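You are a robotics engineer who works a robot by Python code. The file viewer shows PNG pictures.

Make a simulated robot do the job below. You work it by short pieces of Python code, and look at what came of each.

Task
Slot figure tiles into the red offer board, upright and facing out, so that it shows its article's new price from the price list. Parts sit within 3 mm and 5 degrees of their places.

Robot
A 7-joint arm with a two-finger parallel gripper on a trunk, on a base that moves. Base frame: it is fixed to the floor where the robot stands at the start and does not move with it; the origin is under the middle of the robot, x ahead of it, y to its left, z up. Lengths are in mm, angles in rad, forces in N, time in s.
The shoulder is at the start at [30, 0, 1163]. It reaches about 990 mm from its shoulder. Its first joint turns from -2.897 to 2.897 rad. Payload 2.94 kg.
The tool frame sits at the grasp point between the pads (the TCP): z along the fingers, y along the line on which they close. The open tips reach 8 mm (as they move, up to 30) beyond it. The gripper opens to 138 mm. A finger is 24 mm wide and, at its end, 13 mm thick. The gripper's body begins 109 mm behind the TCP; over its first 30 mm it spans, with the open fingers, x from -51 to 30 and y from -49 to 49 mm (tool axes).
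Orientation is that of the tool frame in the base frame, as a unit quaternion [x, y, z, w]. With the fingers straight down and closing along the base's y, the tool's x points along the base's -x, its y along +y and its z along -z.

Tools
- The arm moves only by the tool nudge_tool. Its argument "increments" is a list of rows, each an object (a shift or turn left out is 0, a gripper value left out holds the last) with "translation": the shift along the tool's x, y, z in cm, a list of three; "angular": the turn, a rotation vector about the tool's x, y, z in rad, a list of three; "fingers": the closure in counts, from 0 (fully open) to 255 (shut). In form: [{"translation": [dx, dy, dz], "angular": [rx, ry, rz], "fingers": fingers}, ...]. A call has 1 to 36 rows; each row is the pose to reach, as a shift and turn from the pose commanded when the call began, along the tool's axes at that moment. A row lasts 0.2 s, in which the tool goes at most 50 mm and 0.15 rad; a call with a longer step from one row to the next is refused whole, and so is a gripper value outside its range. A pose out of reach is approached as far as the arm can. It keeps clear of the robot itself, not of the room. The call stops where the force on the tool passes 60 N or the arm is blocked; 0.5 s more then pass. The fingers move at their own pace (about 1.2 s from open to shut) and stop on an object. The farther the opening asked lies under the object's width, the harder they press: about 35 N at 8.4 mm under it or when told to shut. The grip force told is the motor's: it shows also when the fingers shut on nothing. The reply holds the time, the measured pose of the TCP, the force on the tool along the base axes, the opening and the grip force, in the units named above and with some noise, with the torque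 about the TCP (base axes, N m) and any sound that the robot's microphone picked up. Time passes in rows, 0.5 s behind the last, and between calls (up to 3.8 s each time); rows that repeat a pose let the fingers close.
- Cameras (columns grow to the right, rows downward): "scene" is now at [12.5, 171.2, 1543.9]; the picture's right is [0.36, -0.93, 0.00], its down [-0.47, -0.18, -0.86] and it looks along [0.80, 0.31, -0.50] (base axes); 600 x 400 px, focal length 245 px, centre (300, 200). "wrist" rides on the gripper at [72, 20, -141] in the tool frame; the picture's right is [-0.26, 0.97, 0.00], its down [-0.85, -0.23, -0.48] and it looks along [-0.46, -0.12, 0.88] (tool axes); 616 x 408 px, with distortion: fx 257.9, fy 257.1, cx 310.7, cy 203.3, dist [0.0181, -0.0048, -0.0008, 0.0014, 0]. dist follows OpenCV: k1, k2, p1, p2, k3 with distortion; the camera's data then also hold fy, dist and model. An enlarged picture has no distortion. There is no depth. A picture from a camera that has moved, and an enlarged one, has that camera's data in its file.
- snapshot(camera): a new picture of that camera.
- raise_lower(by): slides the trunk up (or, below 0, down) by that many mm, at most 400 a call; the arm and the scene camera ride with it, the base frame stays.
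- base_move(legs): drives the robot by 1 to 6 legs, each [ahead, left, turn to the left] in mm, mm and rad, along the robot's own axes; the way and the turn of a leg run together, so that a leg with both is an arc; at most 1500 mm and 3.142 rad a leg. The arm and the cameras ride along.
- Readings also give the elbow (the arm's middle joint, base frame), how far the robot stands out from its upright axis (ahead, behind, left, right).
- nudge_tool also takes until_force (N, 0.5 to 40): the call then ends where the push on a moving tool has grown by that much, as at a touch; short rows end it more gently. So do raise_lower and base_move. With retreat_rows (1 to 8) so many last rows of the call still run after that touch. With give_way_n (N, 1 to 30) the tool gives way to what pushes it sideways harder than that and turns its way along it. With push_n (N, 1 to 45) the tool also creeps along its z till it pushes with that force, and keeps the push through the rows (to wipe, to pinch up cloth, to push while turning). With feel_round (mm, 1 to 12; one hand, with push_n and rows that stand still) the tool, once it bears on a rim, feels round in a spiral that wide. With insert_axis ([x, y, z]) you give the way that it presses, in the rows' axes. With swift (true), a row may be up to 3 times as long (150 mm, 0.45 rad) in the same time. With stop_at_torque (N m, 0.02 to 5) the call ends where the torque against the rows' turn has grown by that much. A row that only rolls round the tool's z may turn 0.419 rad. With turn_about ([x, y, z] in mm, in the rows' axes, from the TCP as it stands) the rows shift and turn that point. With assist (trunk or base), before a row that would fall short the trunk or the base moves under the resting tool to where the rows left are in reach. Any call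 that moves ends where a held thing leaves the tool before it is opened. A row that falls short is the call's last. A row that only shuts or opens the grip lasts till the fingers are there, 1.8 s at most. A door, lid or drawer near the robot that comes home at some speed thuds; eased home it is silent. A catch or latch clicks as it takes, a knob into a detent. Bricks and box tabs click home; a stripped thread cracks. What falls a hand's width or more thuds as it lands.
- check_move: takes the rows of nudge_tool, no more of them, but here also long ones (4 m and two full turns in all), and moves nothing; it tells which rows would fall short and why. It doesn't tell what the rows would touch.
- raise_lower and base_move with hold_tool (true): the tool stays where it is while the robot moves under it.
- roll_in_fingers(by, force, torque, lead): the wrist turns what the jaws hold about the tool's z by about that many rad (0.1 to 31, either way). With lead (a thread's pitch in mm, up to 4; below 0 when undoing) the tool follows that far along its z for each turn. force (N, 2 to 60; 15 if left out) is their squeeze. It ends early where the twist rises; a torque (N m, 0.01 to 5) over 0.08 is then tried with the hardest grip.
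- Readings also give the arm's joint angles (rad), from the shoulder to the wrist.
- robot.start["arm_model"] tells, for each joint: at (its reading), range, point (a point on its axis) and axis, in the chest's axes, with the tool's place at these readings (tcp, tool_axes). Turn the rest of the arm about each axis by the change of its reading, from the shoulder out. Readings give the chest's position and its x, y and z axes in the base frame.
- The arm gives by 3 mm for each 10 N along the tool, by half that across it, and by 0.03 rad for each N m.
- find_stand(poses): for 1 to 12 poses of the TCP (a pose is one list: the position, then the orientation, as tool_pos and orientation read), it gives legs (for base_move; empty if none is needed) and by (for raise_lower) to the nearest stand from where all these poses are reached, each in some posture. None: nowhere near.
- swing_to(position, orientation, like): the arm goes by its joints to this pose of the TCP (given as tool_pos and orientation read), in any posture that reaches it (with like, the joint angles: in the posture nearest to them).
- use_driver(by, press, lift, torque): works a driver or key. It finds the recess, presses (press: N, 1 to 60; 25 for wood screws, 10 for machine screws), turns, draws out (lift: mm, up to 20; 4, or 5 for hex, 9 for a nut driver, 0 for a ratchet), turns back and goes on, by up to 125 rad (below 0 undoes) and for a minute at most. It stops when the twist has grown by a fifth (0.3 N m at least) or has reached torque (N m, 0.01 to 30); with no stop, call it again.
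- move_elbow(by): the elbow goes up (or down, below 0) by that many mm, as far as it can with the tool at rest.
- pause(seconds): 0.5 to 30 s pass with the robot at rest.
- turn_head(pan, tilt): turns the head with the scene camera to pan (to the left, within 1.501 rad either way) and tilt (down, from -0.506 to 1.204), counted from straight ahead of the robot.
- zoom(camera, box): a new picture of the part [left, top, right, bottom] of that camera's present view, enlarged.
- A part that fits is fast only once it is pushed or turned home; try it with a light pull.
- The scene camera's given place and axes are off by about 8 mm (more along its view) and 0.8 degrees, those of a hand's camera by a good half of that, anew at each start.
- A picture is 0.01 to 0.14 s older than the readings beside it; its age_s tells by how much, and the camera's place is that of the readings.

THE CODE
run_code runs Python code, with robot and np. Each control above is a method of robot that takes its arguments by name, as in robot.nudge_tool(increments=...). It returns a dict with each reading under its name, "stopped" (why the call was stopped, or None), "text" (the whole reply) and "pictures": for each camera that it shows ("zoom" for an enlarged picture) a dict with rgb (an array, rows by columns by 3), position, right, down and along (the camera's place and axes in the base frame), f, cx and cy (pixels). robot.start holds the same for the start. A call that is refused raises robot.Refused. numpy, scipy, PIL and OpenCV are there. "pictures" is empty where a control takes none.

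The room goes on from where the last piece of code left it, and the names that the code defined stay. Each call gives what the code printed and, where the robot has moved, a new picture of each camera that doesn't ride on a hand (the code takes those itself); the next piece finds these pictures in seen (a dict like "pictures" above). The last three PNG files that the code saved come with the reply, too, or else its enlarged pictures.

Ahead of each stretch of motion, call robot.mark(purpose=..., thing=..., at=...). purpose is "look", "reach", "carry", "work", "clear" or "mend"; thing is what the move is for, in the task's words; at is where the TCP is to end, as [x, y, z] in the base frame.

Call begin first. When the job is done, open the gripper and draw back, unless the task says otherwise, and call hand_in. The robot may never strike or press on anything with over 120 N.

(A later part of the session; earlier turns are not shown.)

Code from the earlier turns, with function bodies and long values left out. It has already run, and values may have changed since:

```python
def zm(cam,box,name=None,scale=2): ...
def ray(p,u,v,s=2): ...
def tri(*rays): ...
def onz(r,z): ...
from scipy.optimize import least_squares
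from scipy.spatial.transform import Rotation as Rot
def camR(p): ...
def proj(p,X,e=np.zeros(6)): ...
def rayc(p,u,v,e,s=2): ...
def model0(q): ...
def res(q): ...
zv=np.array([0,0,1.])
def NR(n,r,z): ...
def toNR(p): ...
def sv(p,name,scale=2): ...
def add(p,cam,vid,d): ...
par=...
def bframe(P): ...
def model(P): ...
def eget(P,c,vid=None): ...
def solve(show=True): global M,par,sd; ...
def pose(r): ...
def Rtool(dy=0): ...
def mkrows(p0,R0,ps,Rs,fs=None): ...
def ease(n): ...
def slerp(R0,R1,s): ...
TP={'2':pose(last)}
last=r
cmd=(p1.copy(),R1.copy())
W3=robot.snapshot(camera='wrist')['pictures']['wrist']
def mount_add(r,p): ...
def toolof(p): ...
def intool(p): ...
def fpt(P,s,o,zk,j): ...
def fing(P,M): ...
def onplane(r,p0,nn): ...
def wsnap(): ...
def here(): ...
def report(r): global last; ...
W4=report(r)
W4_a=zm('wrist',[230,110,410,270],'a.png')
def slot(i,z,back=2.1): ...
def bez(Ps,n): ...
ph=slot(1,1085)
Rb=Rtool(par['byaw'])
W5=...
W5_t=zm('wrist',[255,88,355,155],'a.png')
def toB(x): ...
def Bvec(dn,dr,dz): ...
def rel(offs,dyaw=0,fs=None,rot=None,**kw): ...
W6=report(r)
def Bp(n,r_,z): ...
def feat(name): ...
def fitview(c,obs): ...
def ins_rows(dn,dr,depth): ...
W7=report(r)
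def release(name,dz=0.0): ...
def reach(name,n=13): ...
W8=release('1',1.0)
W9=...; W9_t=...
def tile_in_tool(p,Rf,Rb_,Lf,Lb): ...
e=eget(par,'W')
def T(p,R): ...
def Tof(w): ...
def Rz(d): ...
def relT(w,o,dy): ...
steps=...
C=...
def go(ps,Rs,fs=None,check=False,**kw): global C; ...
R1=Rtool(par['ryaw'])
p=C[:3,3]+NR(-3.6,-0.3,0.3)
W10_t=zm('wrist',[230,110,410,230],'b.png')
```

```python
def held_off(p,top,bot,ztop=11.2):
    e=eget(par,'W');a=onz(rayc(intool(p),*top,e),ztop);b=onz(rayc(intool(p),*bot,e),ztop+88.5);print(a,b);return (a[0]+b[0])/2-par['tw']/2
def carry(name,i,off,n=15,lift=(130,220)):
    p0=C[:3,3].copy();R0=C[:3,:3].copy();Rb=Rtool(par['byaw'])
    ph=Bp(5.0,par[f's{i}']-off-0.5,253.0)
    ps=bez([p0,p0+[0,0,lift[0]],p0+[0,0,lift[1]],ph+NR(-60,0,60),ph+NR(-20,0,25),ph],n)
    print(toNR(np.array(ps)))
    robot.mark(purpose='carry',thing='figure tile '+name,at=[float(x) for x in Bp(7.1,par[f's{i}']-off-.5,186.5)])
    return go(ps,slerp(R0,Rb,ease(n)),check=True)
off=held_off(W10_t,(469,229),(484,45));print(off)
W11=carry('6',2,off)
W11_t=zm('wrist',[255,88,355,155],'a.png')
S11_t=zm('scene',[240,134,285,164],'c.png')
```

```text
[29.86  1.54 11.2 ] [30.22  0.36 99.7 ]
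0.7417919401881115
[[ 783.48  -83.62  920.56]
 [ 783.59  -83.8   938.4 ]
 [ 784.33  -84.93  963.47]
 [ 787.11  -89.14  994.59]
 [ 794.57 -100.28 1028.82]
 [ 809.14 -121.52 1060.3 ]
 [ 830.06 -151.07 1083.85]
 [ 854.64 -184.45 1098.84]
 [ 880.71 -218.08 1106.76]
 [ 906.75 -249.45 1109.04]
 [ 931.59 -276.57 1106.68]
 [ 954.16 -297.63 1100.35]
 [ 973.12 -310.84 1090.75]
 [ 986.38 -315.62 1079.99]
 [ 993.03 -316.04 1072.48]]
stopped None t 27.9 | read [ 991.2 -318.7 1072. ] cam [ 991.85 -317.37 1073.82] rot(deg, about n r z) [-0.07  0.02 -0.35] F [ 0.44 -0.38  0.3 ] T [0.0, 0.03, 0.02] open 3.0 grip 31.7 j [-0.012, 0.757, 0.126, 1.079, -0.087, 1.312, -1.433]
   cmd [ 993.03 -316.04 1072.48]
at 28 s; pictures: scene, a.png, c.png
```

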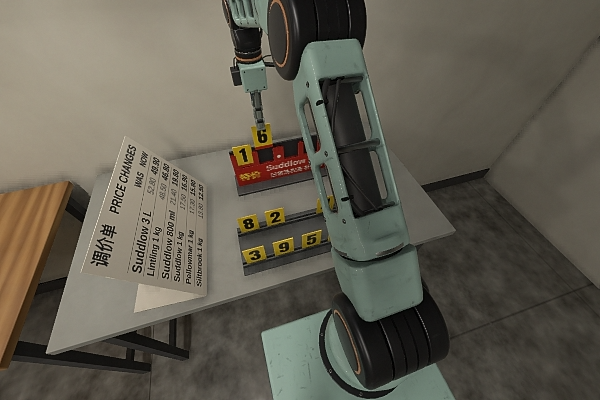

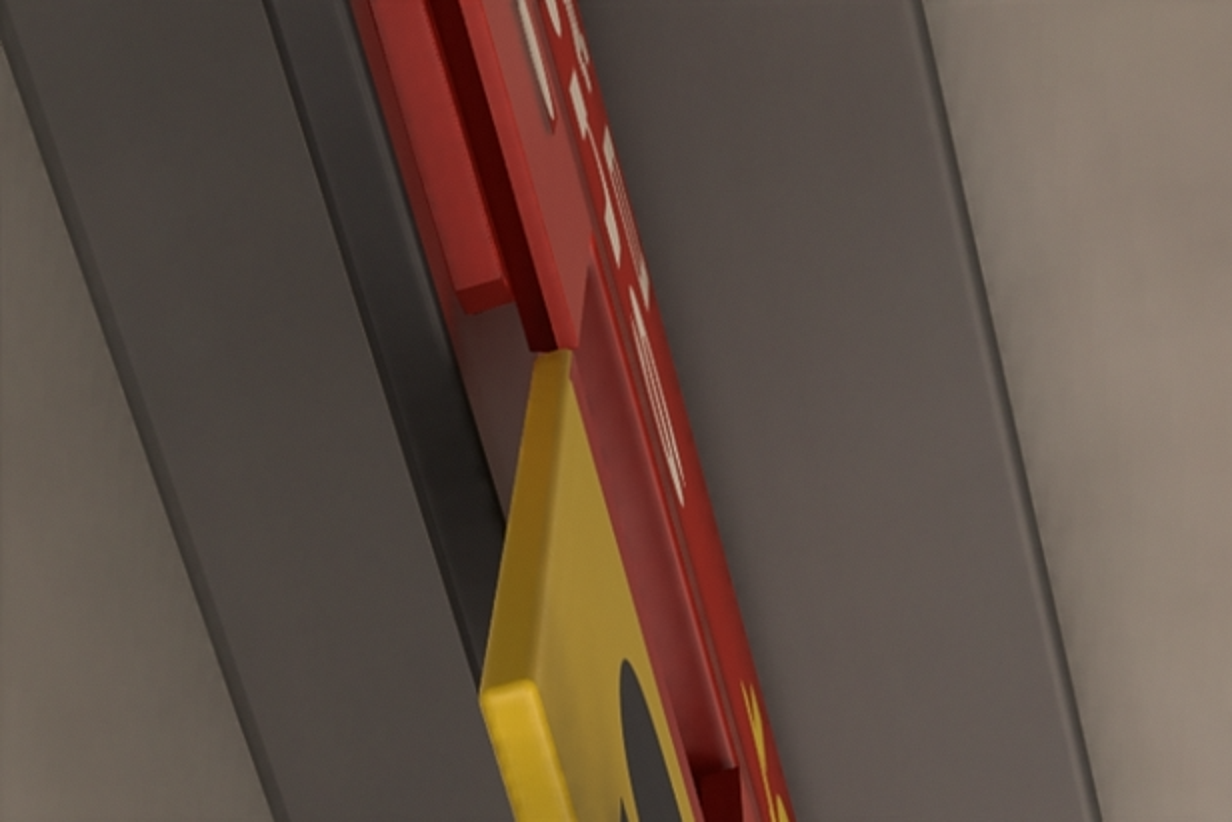

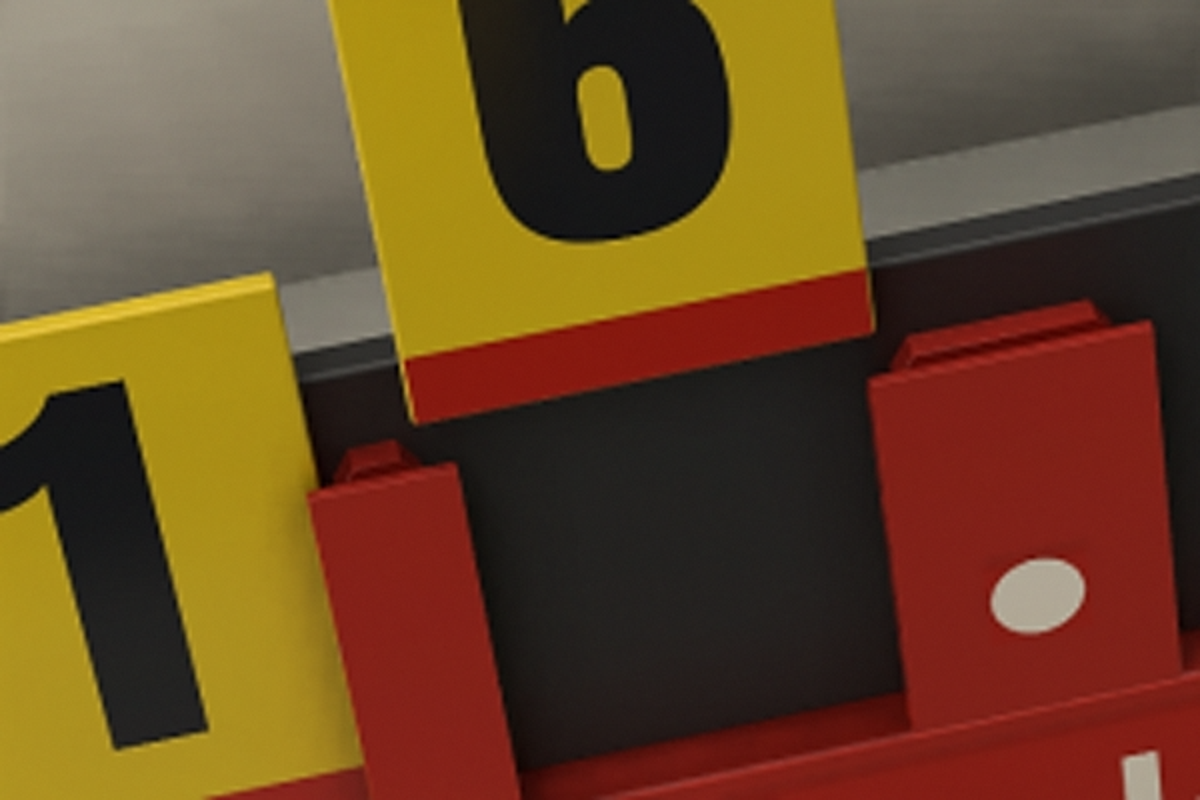

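```python
def measure(i,Wp,Sp,wobs,sobs,wBR,wBRb,wEdge,wTR,sBR,sBL):
    eW=fitview('W',[(Wp,k,*uv) for k,uv in wobs.items()]);eS=fitview('S',[(Sp,k,*uv) for k,uv in sobs.items()])
    b=tri(rayc(Wp,*wBR,eW),rayc(Sp,*sBR,eS));t,R=toolof(Wp)
    BR=toB(b[0]);BRb=toB(onz(rayc(Wp,*wBRb,eW),b[0][2]));E=toB(onz(rayc(Wp,*wEdge,eW),b[0][2]));BL=toB(onplane(rayc(Sp,*sBL,eS),b[0],R[:,1]));TR=toB(onz(rayc(Wp,*wTR,eW),b[0][2]+88.5))
    print('BR',BR,b[1][0],'BRb',BRb,'edge',E,'BL',BL,'TR',TR,'tool',toB(t),'cmd',toB(C[:3,3]))
    d=np.array([7.05-((BR[0]+E[0])/2+1.35),par[f's{i}']-(BR[1]+BL[1])/2,par['h1']-(BR[2]+BL[2])/2]);print('to go',d);return d
d=measure(2,W11_t,S11_t,{'sb2R':(455,292),'sf2R':(502,279),'lt2R':(578,346),'lf2L':(739,766)},
 {'lt1R':(309,498),'lt2L':(458,468),'lt2R':(869,384),'lt3L':(1152,327),'lf2R':(913,733),'lf3L':(1182,675),'sb1R':(350,448),'sb2L':(397,438),'sb2R':(909,335),'sb3L':(1090,298)},
 (569,349),(535,356),(699,820),(535,679),(875,331),(415,424))
```

```text
W corr [ 1.05 -0.58  0.08  0.46  1.43  0.51] res 1.44
S corr [-0.2   0.21  0.02  0.48  0.08 -0.97] res 2.19
BR [  1.42 -35.2  153.53] 0.03392357269116 BRb [  4.   -35.04 153.53] edge [  1.62 -72.5  153.53] BL [  1.55 -93.55 153.31] TR [  0.88 -35.61 242.03] tool [  3.81 -65.53 254.35] cmd [  5.  -64.2 253. ]
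to go [  4.18   1.41 -67.21]
at 28 s; pictures: none, as the robot has not moved
```

```python
def insert(d,extra=1.0):
    p0=C[:3,3].copy();R0=C[:3,:3].copy();depth=-d[2]
    free=depth-(par['h2']-par['h1'])
    z0=max(free-4,1)
    offs=[(d[0]*.55,d[1]*.6,-z0*.4),(d[0],d[1],-z0)]
    offs+=[(d[0],d[1],-z) for z in np.linspace(z0,depth-3,int(np.ceil((depth-3-z0)/5))+1)[1:]]+[(d[0],d[1],-(depth-.5)),(d[0],d[1],-(depth+extra))]
    return go([p0+Bvec(*o) for o in offs],[R0]*len(offs),until_force=4)
W12=insert(d*[.96,1,1]);print(toB(toolof(W12)[0]))
W12_t=zm('wrist',[240,60,400,190],'a.png')
S12_t=zm('scene',[225,125,300,175],'c.png')
```

```text
stopped None t 31.5 | read [ 996.47 -315.2  1005.  ] cam [ 995.95 -313.72 1004.53] rot(deg, about n r z) [ 0.    0.07 -0.49] F [0.   0.32 1.4 ] T [0.02, 0.02, 0.01] open 3.0 grip 31.4 j [-0.007, 0.827, 0.124, 1.15, -0.096, 1.171, -1.431]
   cmd [ 997.03 -314.61 1004.27]
[  7.93 -61.9  185.05]
at 32 s; pictures: scene, a.png, c.png
```

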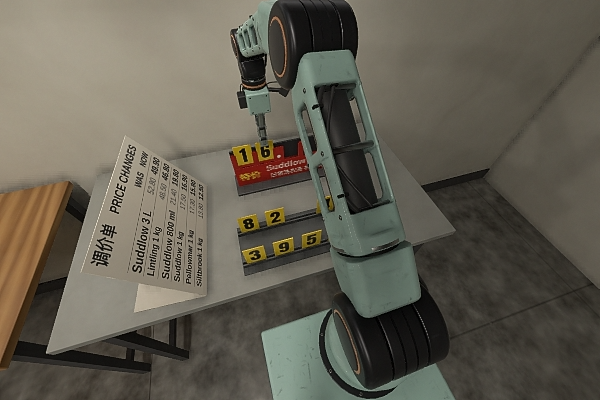

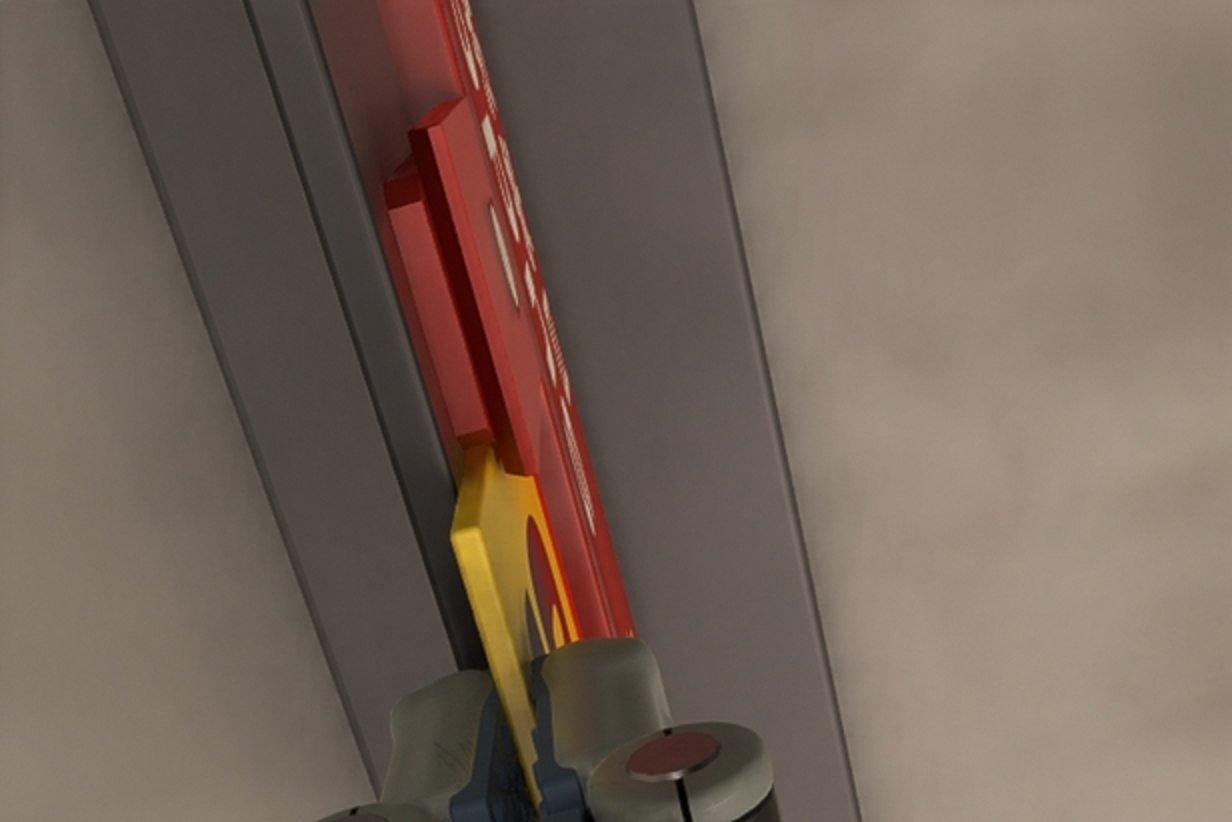

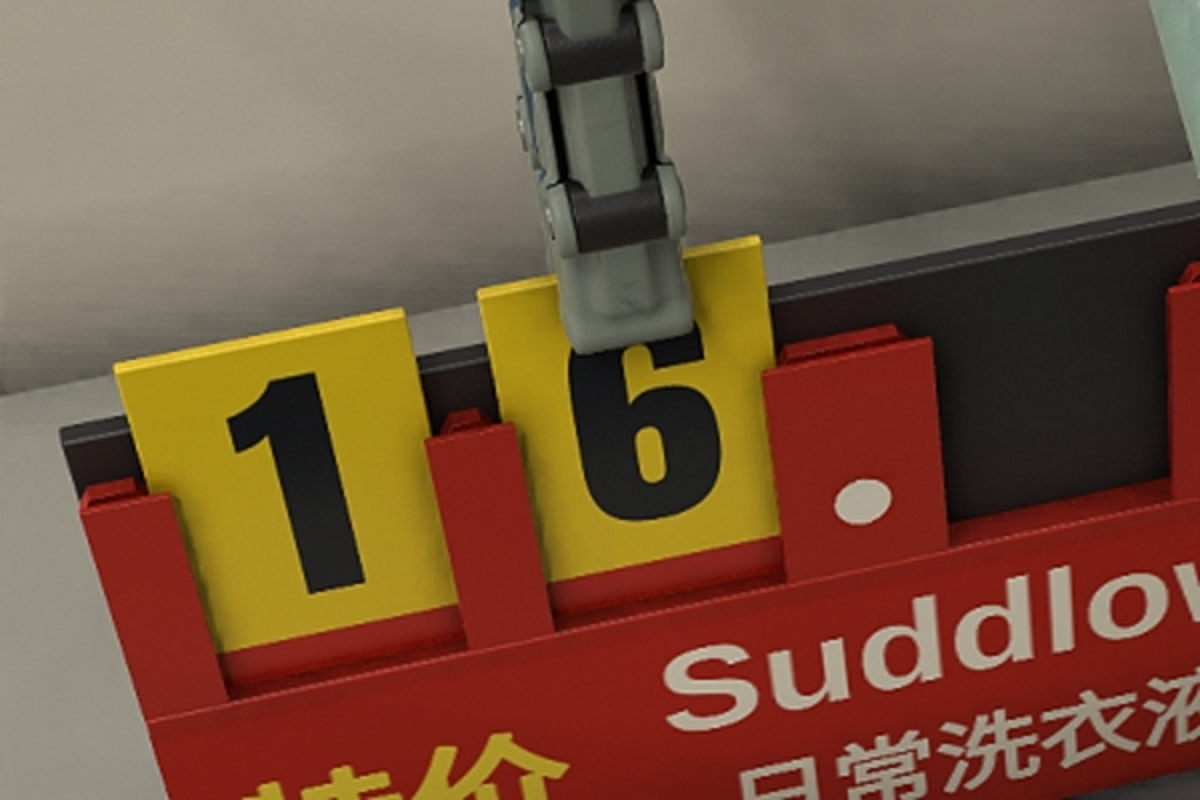

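```python
def release(name,up=30):
    p0=C[:3,3].copy();R0=C[:3,:3].copy()
    robot.mark(purpose='clear',thing='figure tile '+name,at=[float(x) for x in p0+[0,0,up]])
    return go([p0,p0+[0,0,10],p0+[0,0,up]],[R0]*3,[200]*3)
def reach(name,n=13):
    p0=C[:3,3].copy();R0=C[:3,:3].copy();pg=M[name]+NR(-1.0,-0.3,10.6);R1=Rtool(par['ryaw'])
    pa=pg+[0,0,24]
    ps=bez([p0,p0+NR(-50,0,25),pa+[0,0,130],pa+[0,0,50],pa,pg],n)
    print(toNR(np.array(ps)))
    robot.mark(purpose='reach',thing='figure tile '+name,at=[float(x) for x in pg])
    return go(ps,slerp(R0,R1,ease(n)),[200]*(n-2)+[210,210],check=True)
W13=release('6')
if last['stopped'] is None and last['opening']>20:
    W14=reach('9');print(toNR(M['9']))
    W14_t=zm('wrist',[230,110,410,230],'b.png')
```

```text
stopped None t 33.1 | read [ 995.88 -314.66 1035.  ] cam [ 996.12 -316.09 1034.74] rot(deg, about n r z) [ 0.09  0.08 -0.45] F [-0.76 -0.25 -0.7 ] T [0.0, -0.01, 0.0] open 30.1 grip 0.1 j [-0.007, 0.799, 0.127, 1.114, -0.096, 1.236, -1.433]
   cmd [ 997.03 -314.61 1034.27]
[[ 986.96 -314.84 1038.04]
 [ 967.68 -315.76 1042.34]
 [ 939.96 -317.46 1045.82]
 [ 905.15 -319.87 1047.61]
 [ 865.07 -322.85 1046.83]
 [ 821.92 -326.19 1042.54]
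 [ 778.38 -329.68 1033.59]
 [ 737.72 -333.02 1018.65]
 [ 704.45 -335.8   996.51]
 [ 683.86 -337.54  968.61]
 [ 676.26 -338.19  941.78]
 [ 674.96 -338.31  922.05]
 [ 674.92 -338.31  911.27]]
stopped None t 36.2 | read [ 673.84 -340.96  910.8 ] cam [ 673.59 -338.83  910.35] rot(deg, about n r z) [-0.01  0.17 -0.5 ] F [1.4  0.56 0.4 ] T [-0.01, -0.02, -0.01] open 23.9 grip 0.1 j [-0.084, 0.321, 0.166, 2.445, -0.141, 0.38, -1.189]
   cmd [ 674.92 -338.31  911.27]
[ 675.92 -338.01  900.67]
at 36 s; pictures: scene, b.png
```

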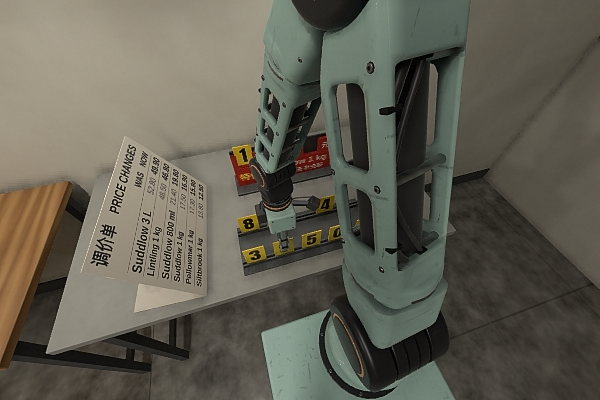

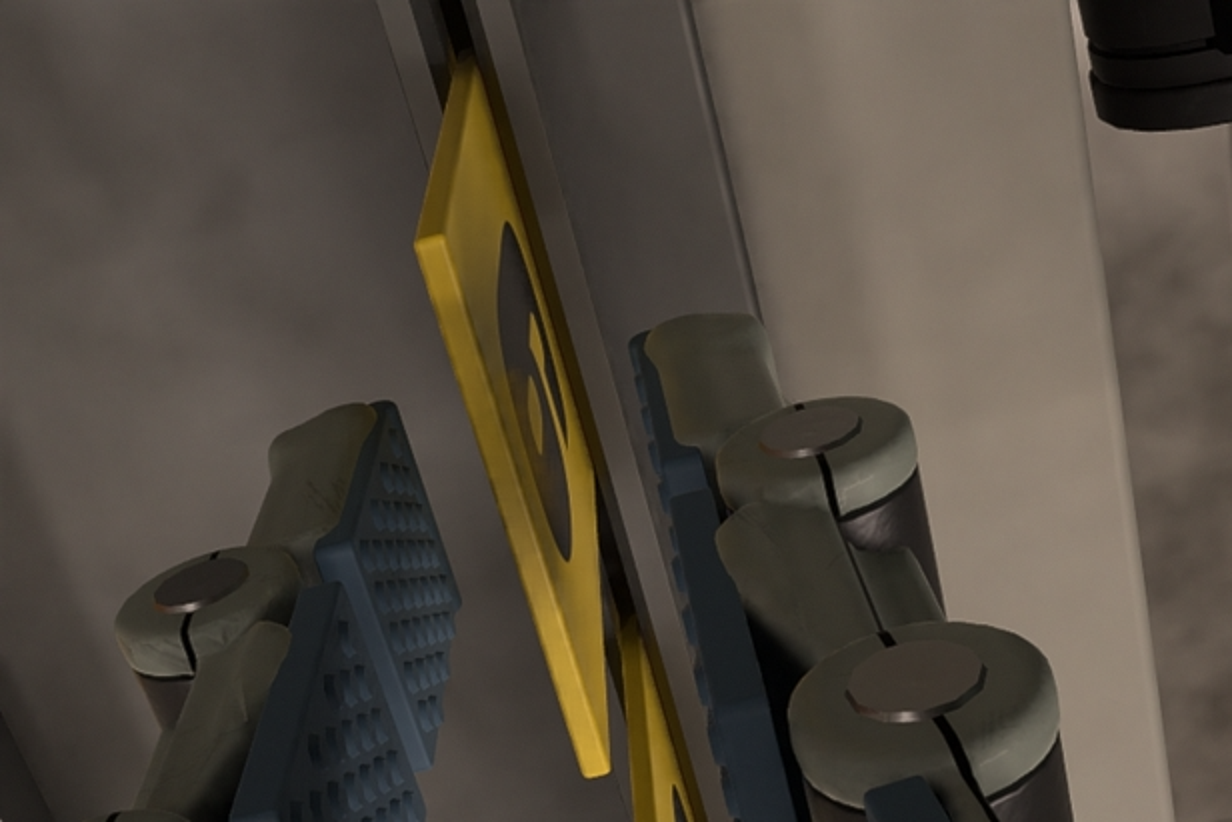

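```python
c=tile_in_tool(W14_t,(444,235),(414,242),(611,773),(584,779))
def close(c):
    R=C[:3,:3].copy();p=C[:3,3]+R@np.array([0,c[1],np.clip(c[2]-11.2,-1.5,1.5)])
    return go([p,p,p],[R]*3,[220,255,255])
if abs(c[1])<4:
    W15=close(c)
    W15_t=zm('wrist',[230,110,410,230],'b.png')
```

```text
centre in tool [ 0.91 -1.92 10.31] yaw -0.16970880666251625
stopped None t 37.3 | read [ 675.99 -341.42  911.2 ] cam [ 677.35 -339.65  910.87] rot(deg, about n r z) [-0.09  0.23 -0.43] F [ 0.09 -0.92 -0.3 ] T [0.0, -0.01, 0.02] open 3.0 grip 31.6 j [-0.082, 0.321, 0.168, 2.435, -0.14, 0.389, -1.189]
['mean force: [-0.36, -0.35, -0.22]']
   cmd [ 676.83 -338.3   912.16]
at 37 s; pictures: scene, b.png
```

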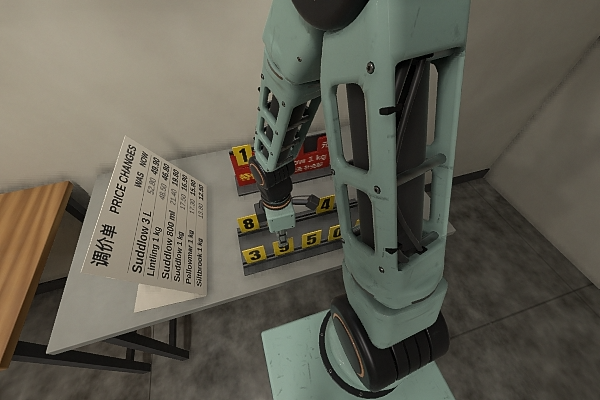

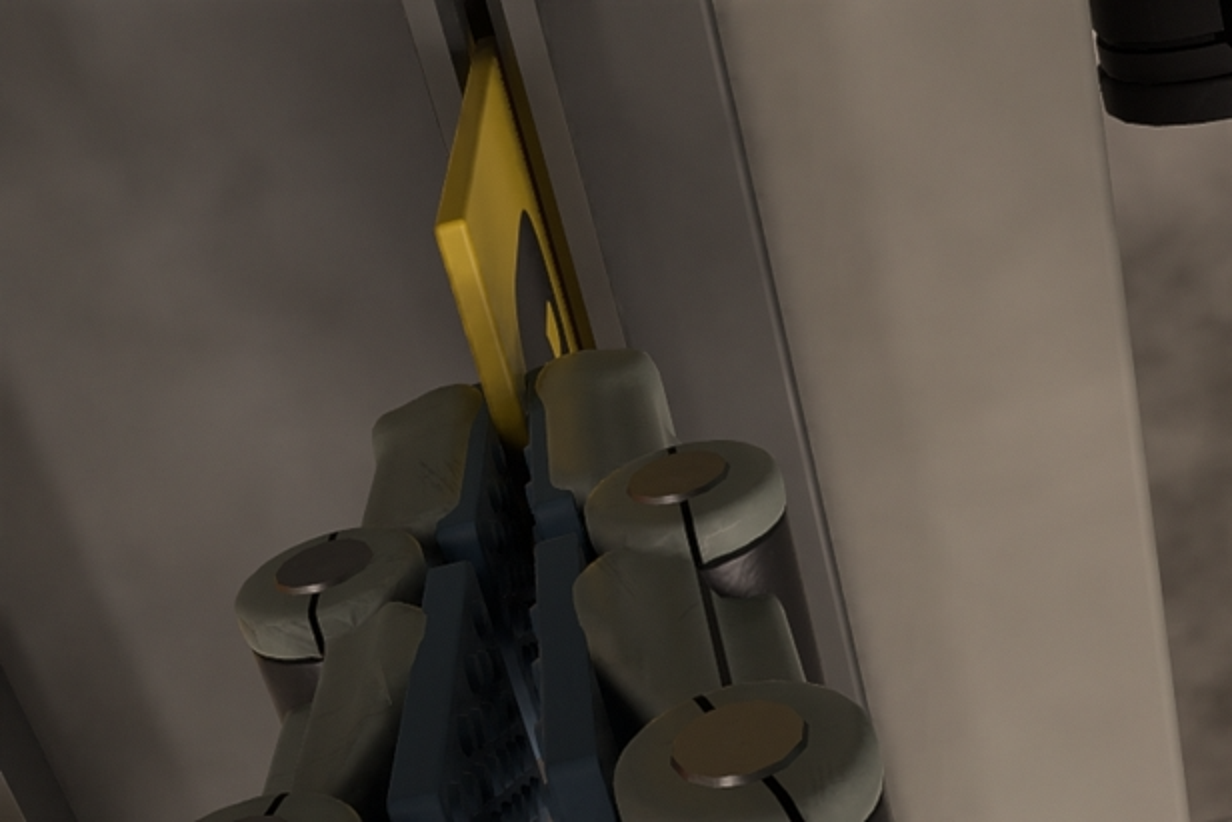

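```python
def carry(name,i,off,n=15,lift=(130,220)):
    p0=C[:3,3].copy();R0=C[:3,:3].copy();Rb=Rtool(par['byaw'])
    ph=Bp(6.0,par[f's{i}']-off,252.0)
    ps=bez([p0,p0+[0,0,lift[0]],p0+[0,0,lift[1]],ph+NR(-70,0,50),ph+NR(-25,0,20),ph],n)
    print(toNR(np.array(ps)))
    robot.mark(purpose='carry',thing='figure tile '+name,at=[float(x) for x in Bp(7.1,par[f's{i}']-off,186.0)])
    return go(ps,slerp(R0,Rb,ease(n)),check=True)
off=held_off(W15_t,(466,219),(493,37));print(off)
W16=carry('9',3,off)
W16_t=zm('wrist',[255,88,355,155],'a.png')
S16_t=zm('scene',[268,128,313,158],'c.png')
```

```text
[30.78  1.54 11.2 ] [30.88  1.79 99.7 ]
1.5369627850927507
[[ 676.84 -338.29  922.49]
 [ 677.05 -338.2   940.81]
 [ 678.37 -337.61  966.55]
 [ 683.38 -335.38  998.46]
 [ 696.93 -329.44 1033.17]
 [ 722.9  -318.23 1063.86]
 [ 758.71 -303.14 1085.24]
 [ 799.03 -286.66 1097.65]
 [ 840.09 -270.54 1103.23]
 [ 879.4  -255.92 1103.72]
 [ 915.08 -243.68 1100.41]
 [ 945.53 -234.53 1094.24]
 [ 969.34 -228.96 1086.14]
 [ 985.38 -226.89 1077.6 ]
 [ 993.68 -226.68 1071.48]]
stopped None t 40.8 | read [ 993.15 -227.64 1071.3 ] cam [ 991.67 -226.18 1071.92] rot(deg, about n r z) [-0.13  0.23 -0.41] F [ 0.19  0.06 -1.1 ] T [-0.02, -0.02, 0.0] open 3.0 grip 31.7 j [0.101, 0.752, 0.063, 1.086, -0.044, 1.302, -1.604]
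   cmd [ 993.68 -226.68 1071.48]
at 41 s; pictures: scene, a.png, c.png
```

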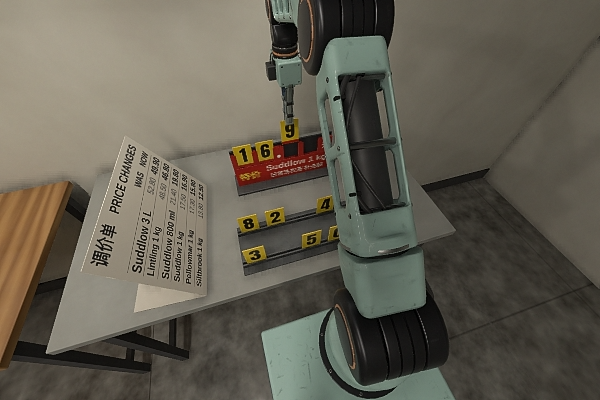

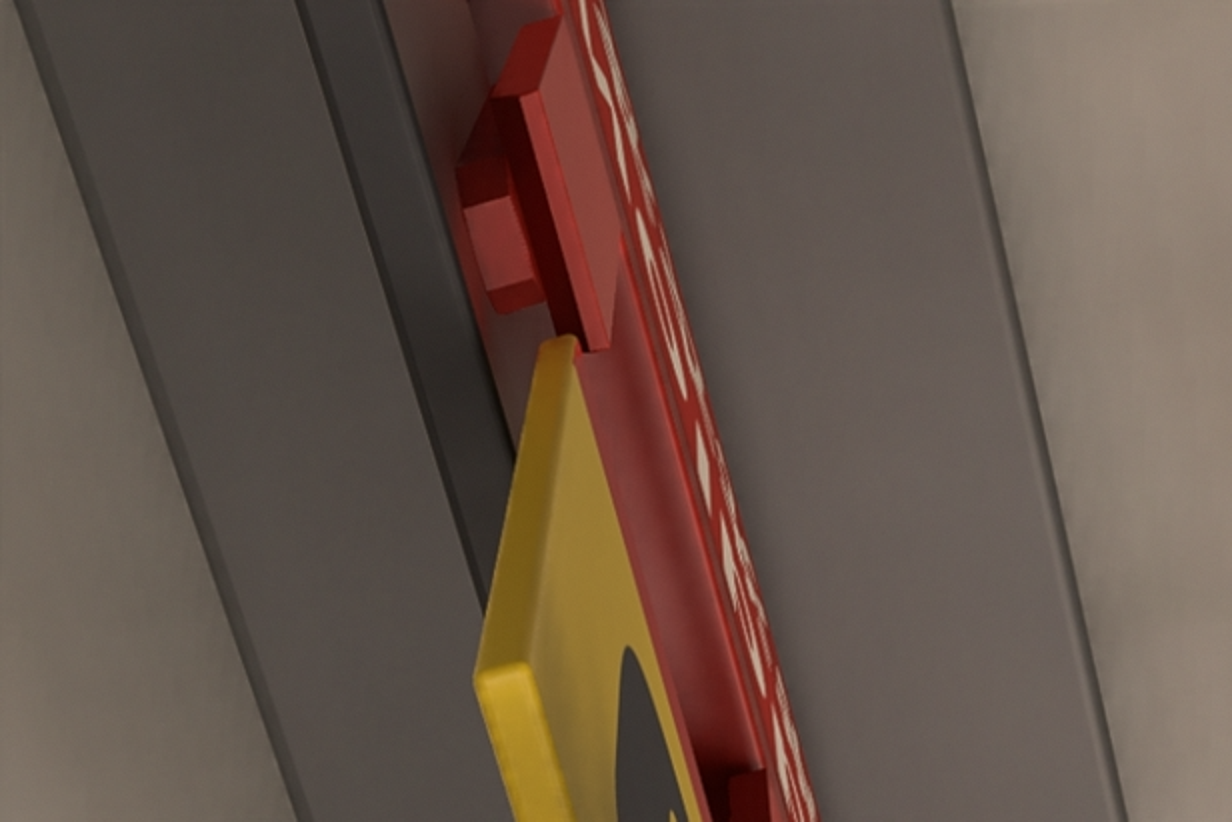

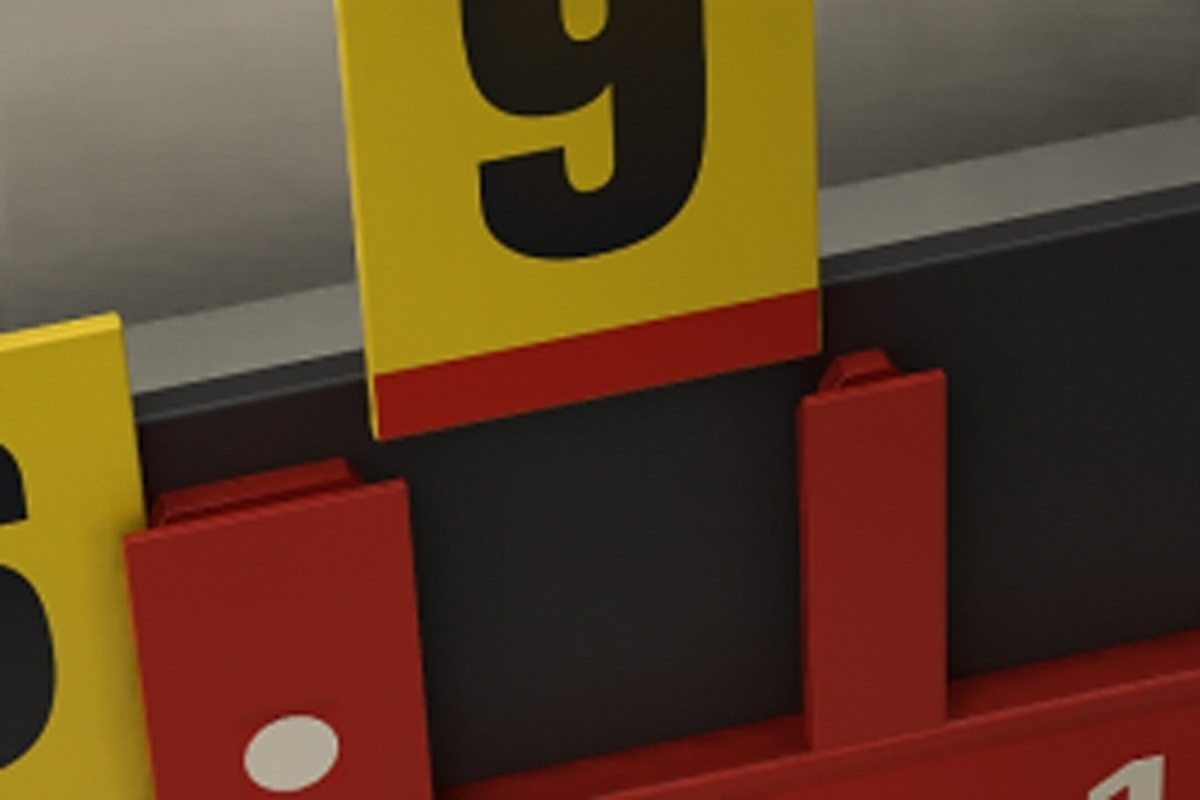

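```python
d=measure(3,W16_t,S16_t,{'sb4L':(464,208),'sb3R':(488,292),'sf4L':(510,195),'sf3R':(534,279),'lt4L':(537,91),'lt3R':(610,347),'lf4L':(561,14),'lf3L':(765,767)},
 {'lt2R':(124,545),'lt3L':(406,486),'lt3R':(802,405),'lt4L':(945,375),'lf3R':(811,753),'lf4L':(947,722),'sb2R':(163,494),'sb3L':(344,457),'sb3R':(836,357),'sb4L':(881,348)},
 (576,333),(540,343),(708,820),(528,660),(822,351),(379,441))
```

```text
W corr [-0.78  0.63  0.02 -1.63  2.56  1.07] res 1.47
S corr [-0.1  -0.16 -0.3  -0.04 -0.53  1.1 ] res 2.22
BR [  2.99  55.93 151.96] 0.07459279787005008 BRb [  5.79  55.88 151.96] edge [  3.38  17.36 151.96] BL [  3.19  -2.49 151.75] TR [  3.11  55.6  240.46] tool [  3.99  25.66 252.45] cmd [  6.    25.15 252.  ]
to go [  2.51  -0.03 -65.64]
at 41 s; pictures: none, as the robot has not moved
```

```python
W17=insert(d);print(toB(toolof(W17)[0]))
W17_t=zm('wrist',[240,60,400,190],'a.png')
S17_t=zm('scene',[250,122,325,172],'c.png')
```

```text
stopped None t 44.6 | read [ 995.4  -228.07 1004.9 ] cam [ 994.5  -226.21 1004.98] rot(deg, about n r z) [-0.06  0.18 -0.3 ] F [ 0.03 -0.41  2.2 ] T [-0.03, 0.03, 0.07] open 3.0 grip 32.0 j [0.103, 0.819, 0.065, 1.161, -0.051, 1.161, -1.599]
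   cmd [ 996.2  -226.71 1004.84]
[  6.82  25.61 185.51]
at 45 s; pictures: scene, a.png, c.png
```

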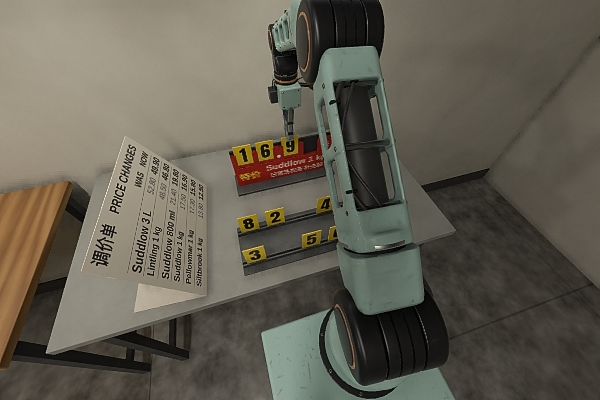

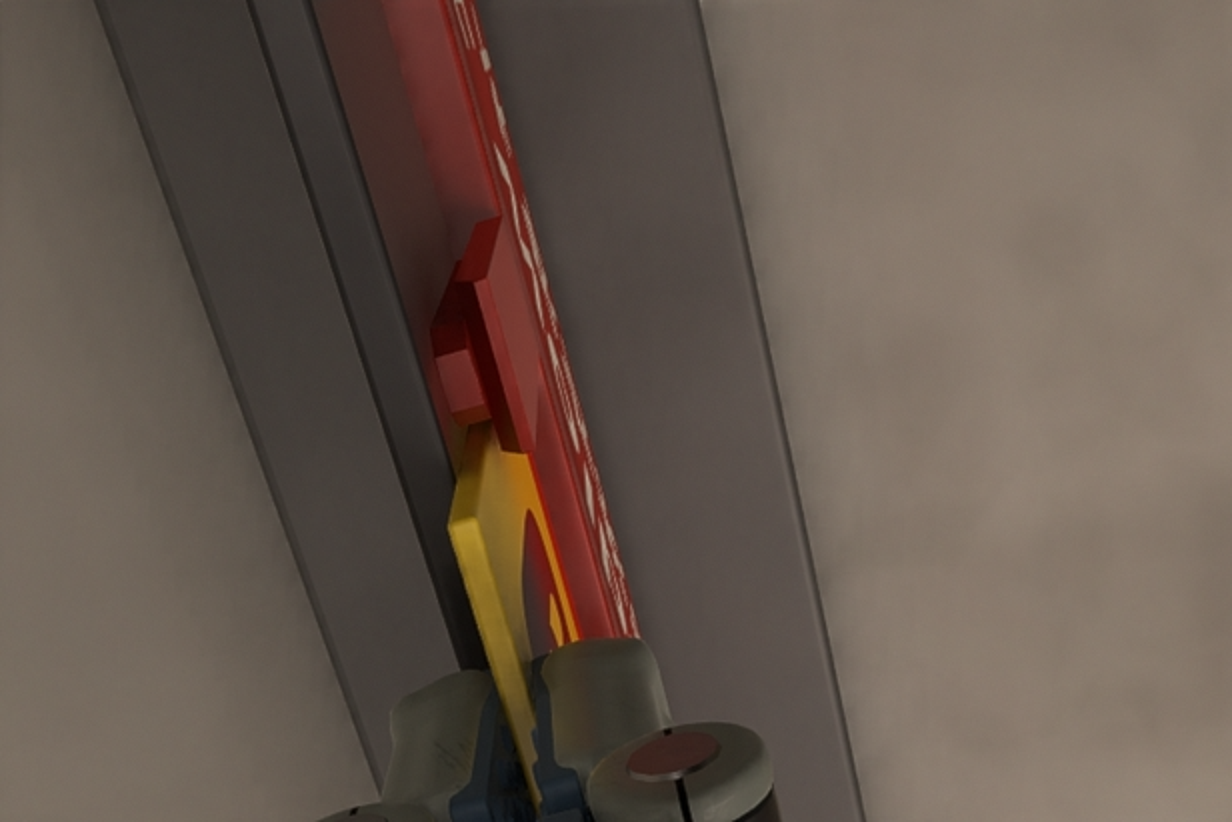

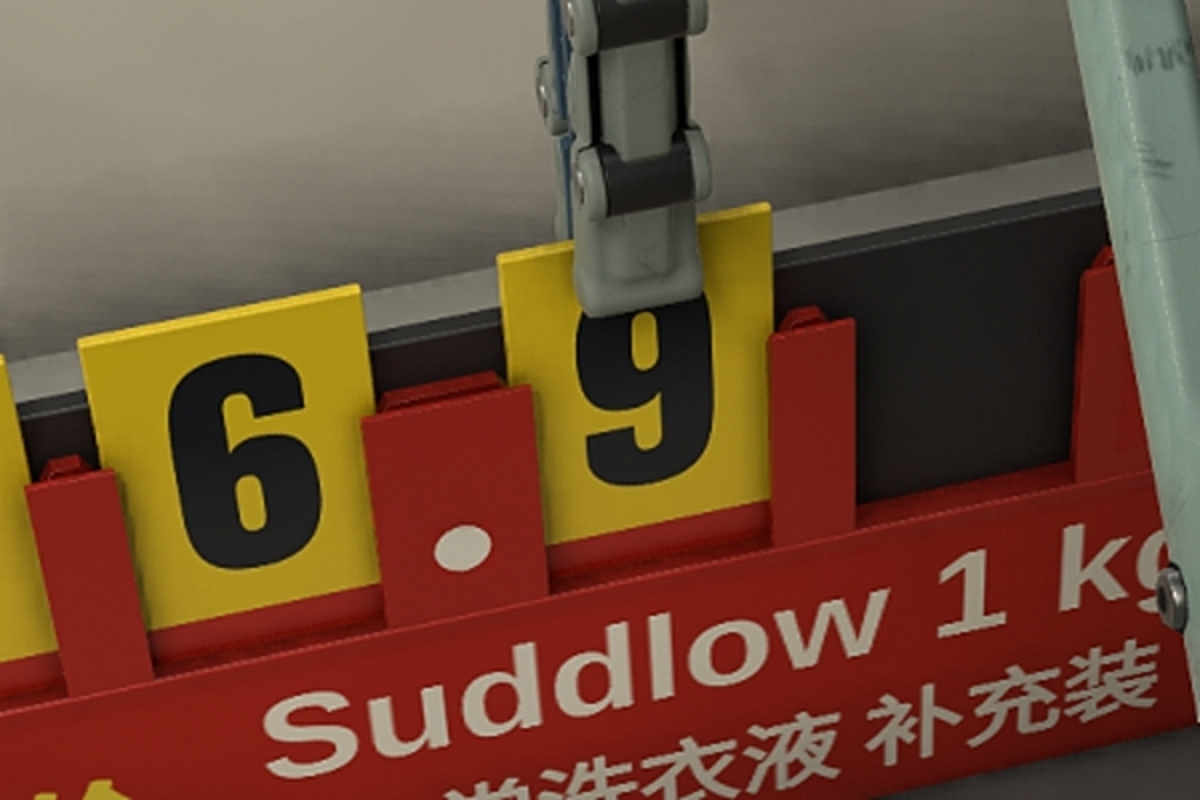

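```python
def reach(name,n=13):
    p0=C[:3,3].copy();R0=C[:3,:3].copy();pg=M[name]+NR(0.2,0,11.2);R1=Rtool(par['ryaw'])
    pa=pg+[0,0,24]
    ps=bez([p0,p0+NR(-50,0,25),pa+[0,0,130],pa+[0,0,50],pa,pg],n)
    robot.mark(purpose='reach',thing='figure tile '+name,at=[float(x) for x in pg])
    return go(ps,slerp(R0,R1,ease(n)),[200]*(n-2)+[210,210],check=True)
W18=release('9')
if last['stopped'] is None and last['opening']>20:
    W19=reach('0');print(toNR(M['0']))
    W19_t=zm('wrist',[230,110,410,230],'b.png')
```

```text
stopped None t 46.0 | read [ 995.3  -228.42 1035.4 ] cam [ 996.7  -226.41 1035.57] rot(deg, about n r z) [-0.05  0.37 -0.21] F [ 0.15 -0.48  0.2 ] T [0.01, -0.02, 0.0] open 30.0 grip 0.1 j [0.103, 0.789, 0.068, 1.127, -0.051, 1.223, -1.599]
   cmd [ 996.2  -226.71 1034.84]
stopped None t 49.1 | read [ 673.9 -170.6  909.3] cam [ 673.99 -169.57  911.12] rot(deg, about n r z) [ 0.35 -0.07 -0.35] F [-0.16  0.16 -0.5 ] T [0.02, -0.04, -0.01] open 24.1 grip 0.0 j [0.347, 0.332, 0.031, 2.417, -0.014, 0.396, -1.868]
   cmd [ 675.19 -168.55  911.87]
[ 674.99 -168.55  900.67]
at 49 s; pictures: scene, b.png
```

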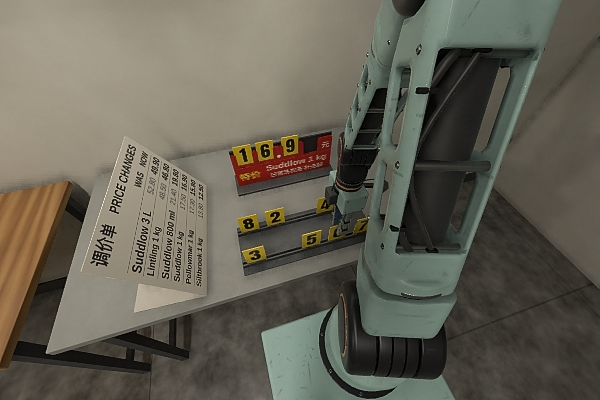

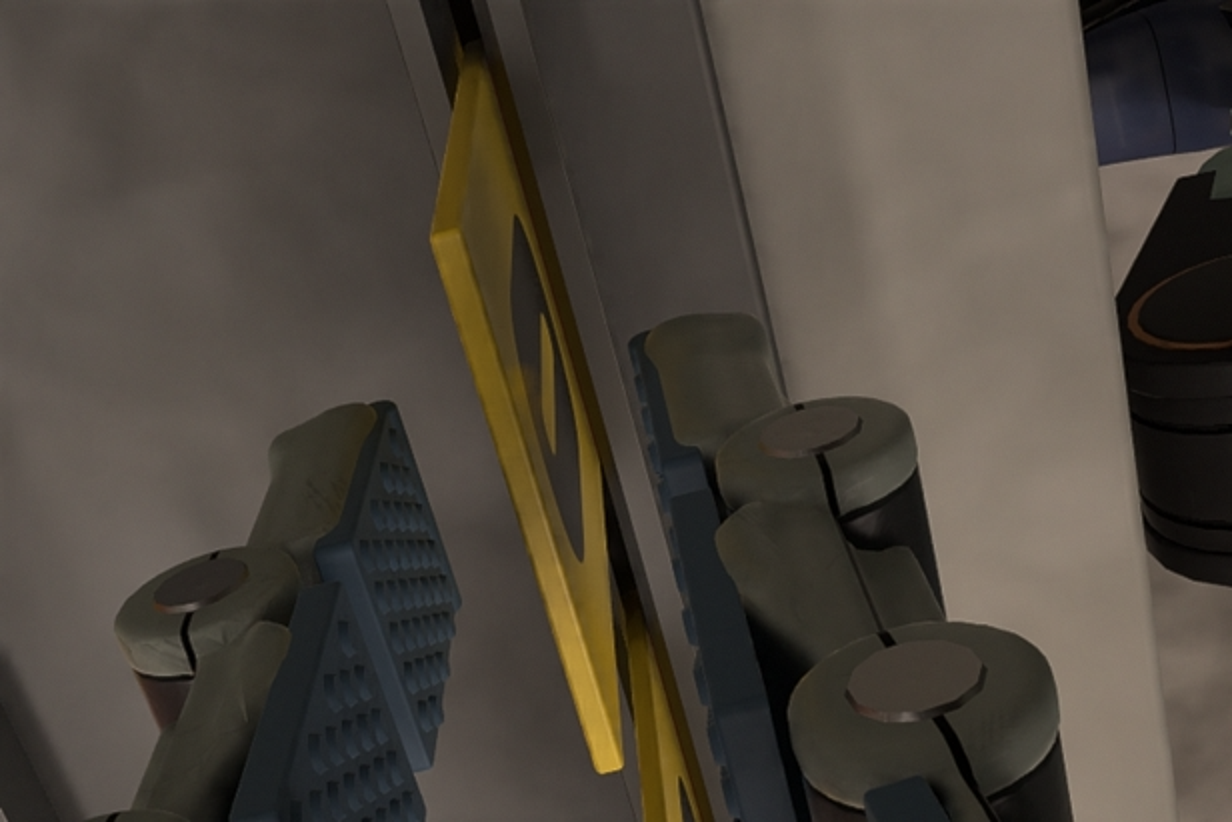

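```python
c=tile_in_tool(W19_t,(459,230),(429,237),(624,768),(597,775))
W20=go([C[:3,3].copy()],[C[:3,:3].copy()],[255]) if abs(c[1])<0.9 else close(c)
if 2<last['opening']<4 and last['grip_force']>20:
    W21=carry('0',4,c[0]+0.4)
    W21_t=zm('wrist',[255,88,355,155],'a.png')
    S21_t=zm('scene',[289,124,334,154],'c.png')
```

```text
centre in tool [ 1.08 -0.47 10.14] yaw -0.15227660356400385
stopped None t 49.8 | read [ 673.81 -170.63  909.4 ] cam [ 673.95 -169.57  911.21] rot(deg, about n r z) [ 0.34 -0.05 -0.35] F [-0.73  0.29 -0.3 ] T [0.03, 0.0, 0.0] open 2.9 grip 32.2 j [0.347, 0.33, 0.031, 2.417, -0.014, 0.396, -1.868]
['mean force: [0.38, 0.11, 0.09]']
   cmd [ 675.19 -168.55  911.87]
[[ 675.2  -168.55  921.84]
 [ 675.39 -168.54  939.53]
 [ 676.58 -168.48  964.41]
 [ 681.11 -168.23  995.34]
 [ 693.56 -167.57 1029.61]
 [ 718.61 -166.25 1061.15]
 [ 754.83 -164.4  1083.88]
 [ 796.43 -162.33 1097.16]
 [ 838.89 -160.3  1103.09]
 [ 879.35 -158.47 1103.62]
 [ 915.72 -156.96 1100.2 ]
 [ 946.33 -155.85 1093.91]
 [ 969.85 -155.19 1085.79]
 [ 985.39 -154.95 1077.4 ]
 [ 993.41 -154.93 1071.48]]
stopped None t 53.3 | read [ 993.71 -154.59 1070.4 ] cam [ 993.84 -154.1  1071.25] rot(deg, about n r z) [ 0.1   0.07 -0.33] F [ 0.92  0.09 -0.1 ] T [-0.03, -0.03, -0.02] open 2.9 grip 31.6 j [0.206, 0.792, 0.045, 1.016, -0.03, 1.333, -1.73]
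   cmd [ 993.41 -154.93 1071.48]
at 53 s; pictures: scene, a.png, c.png
```

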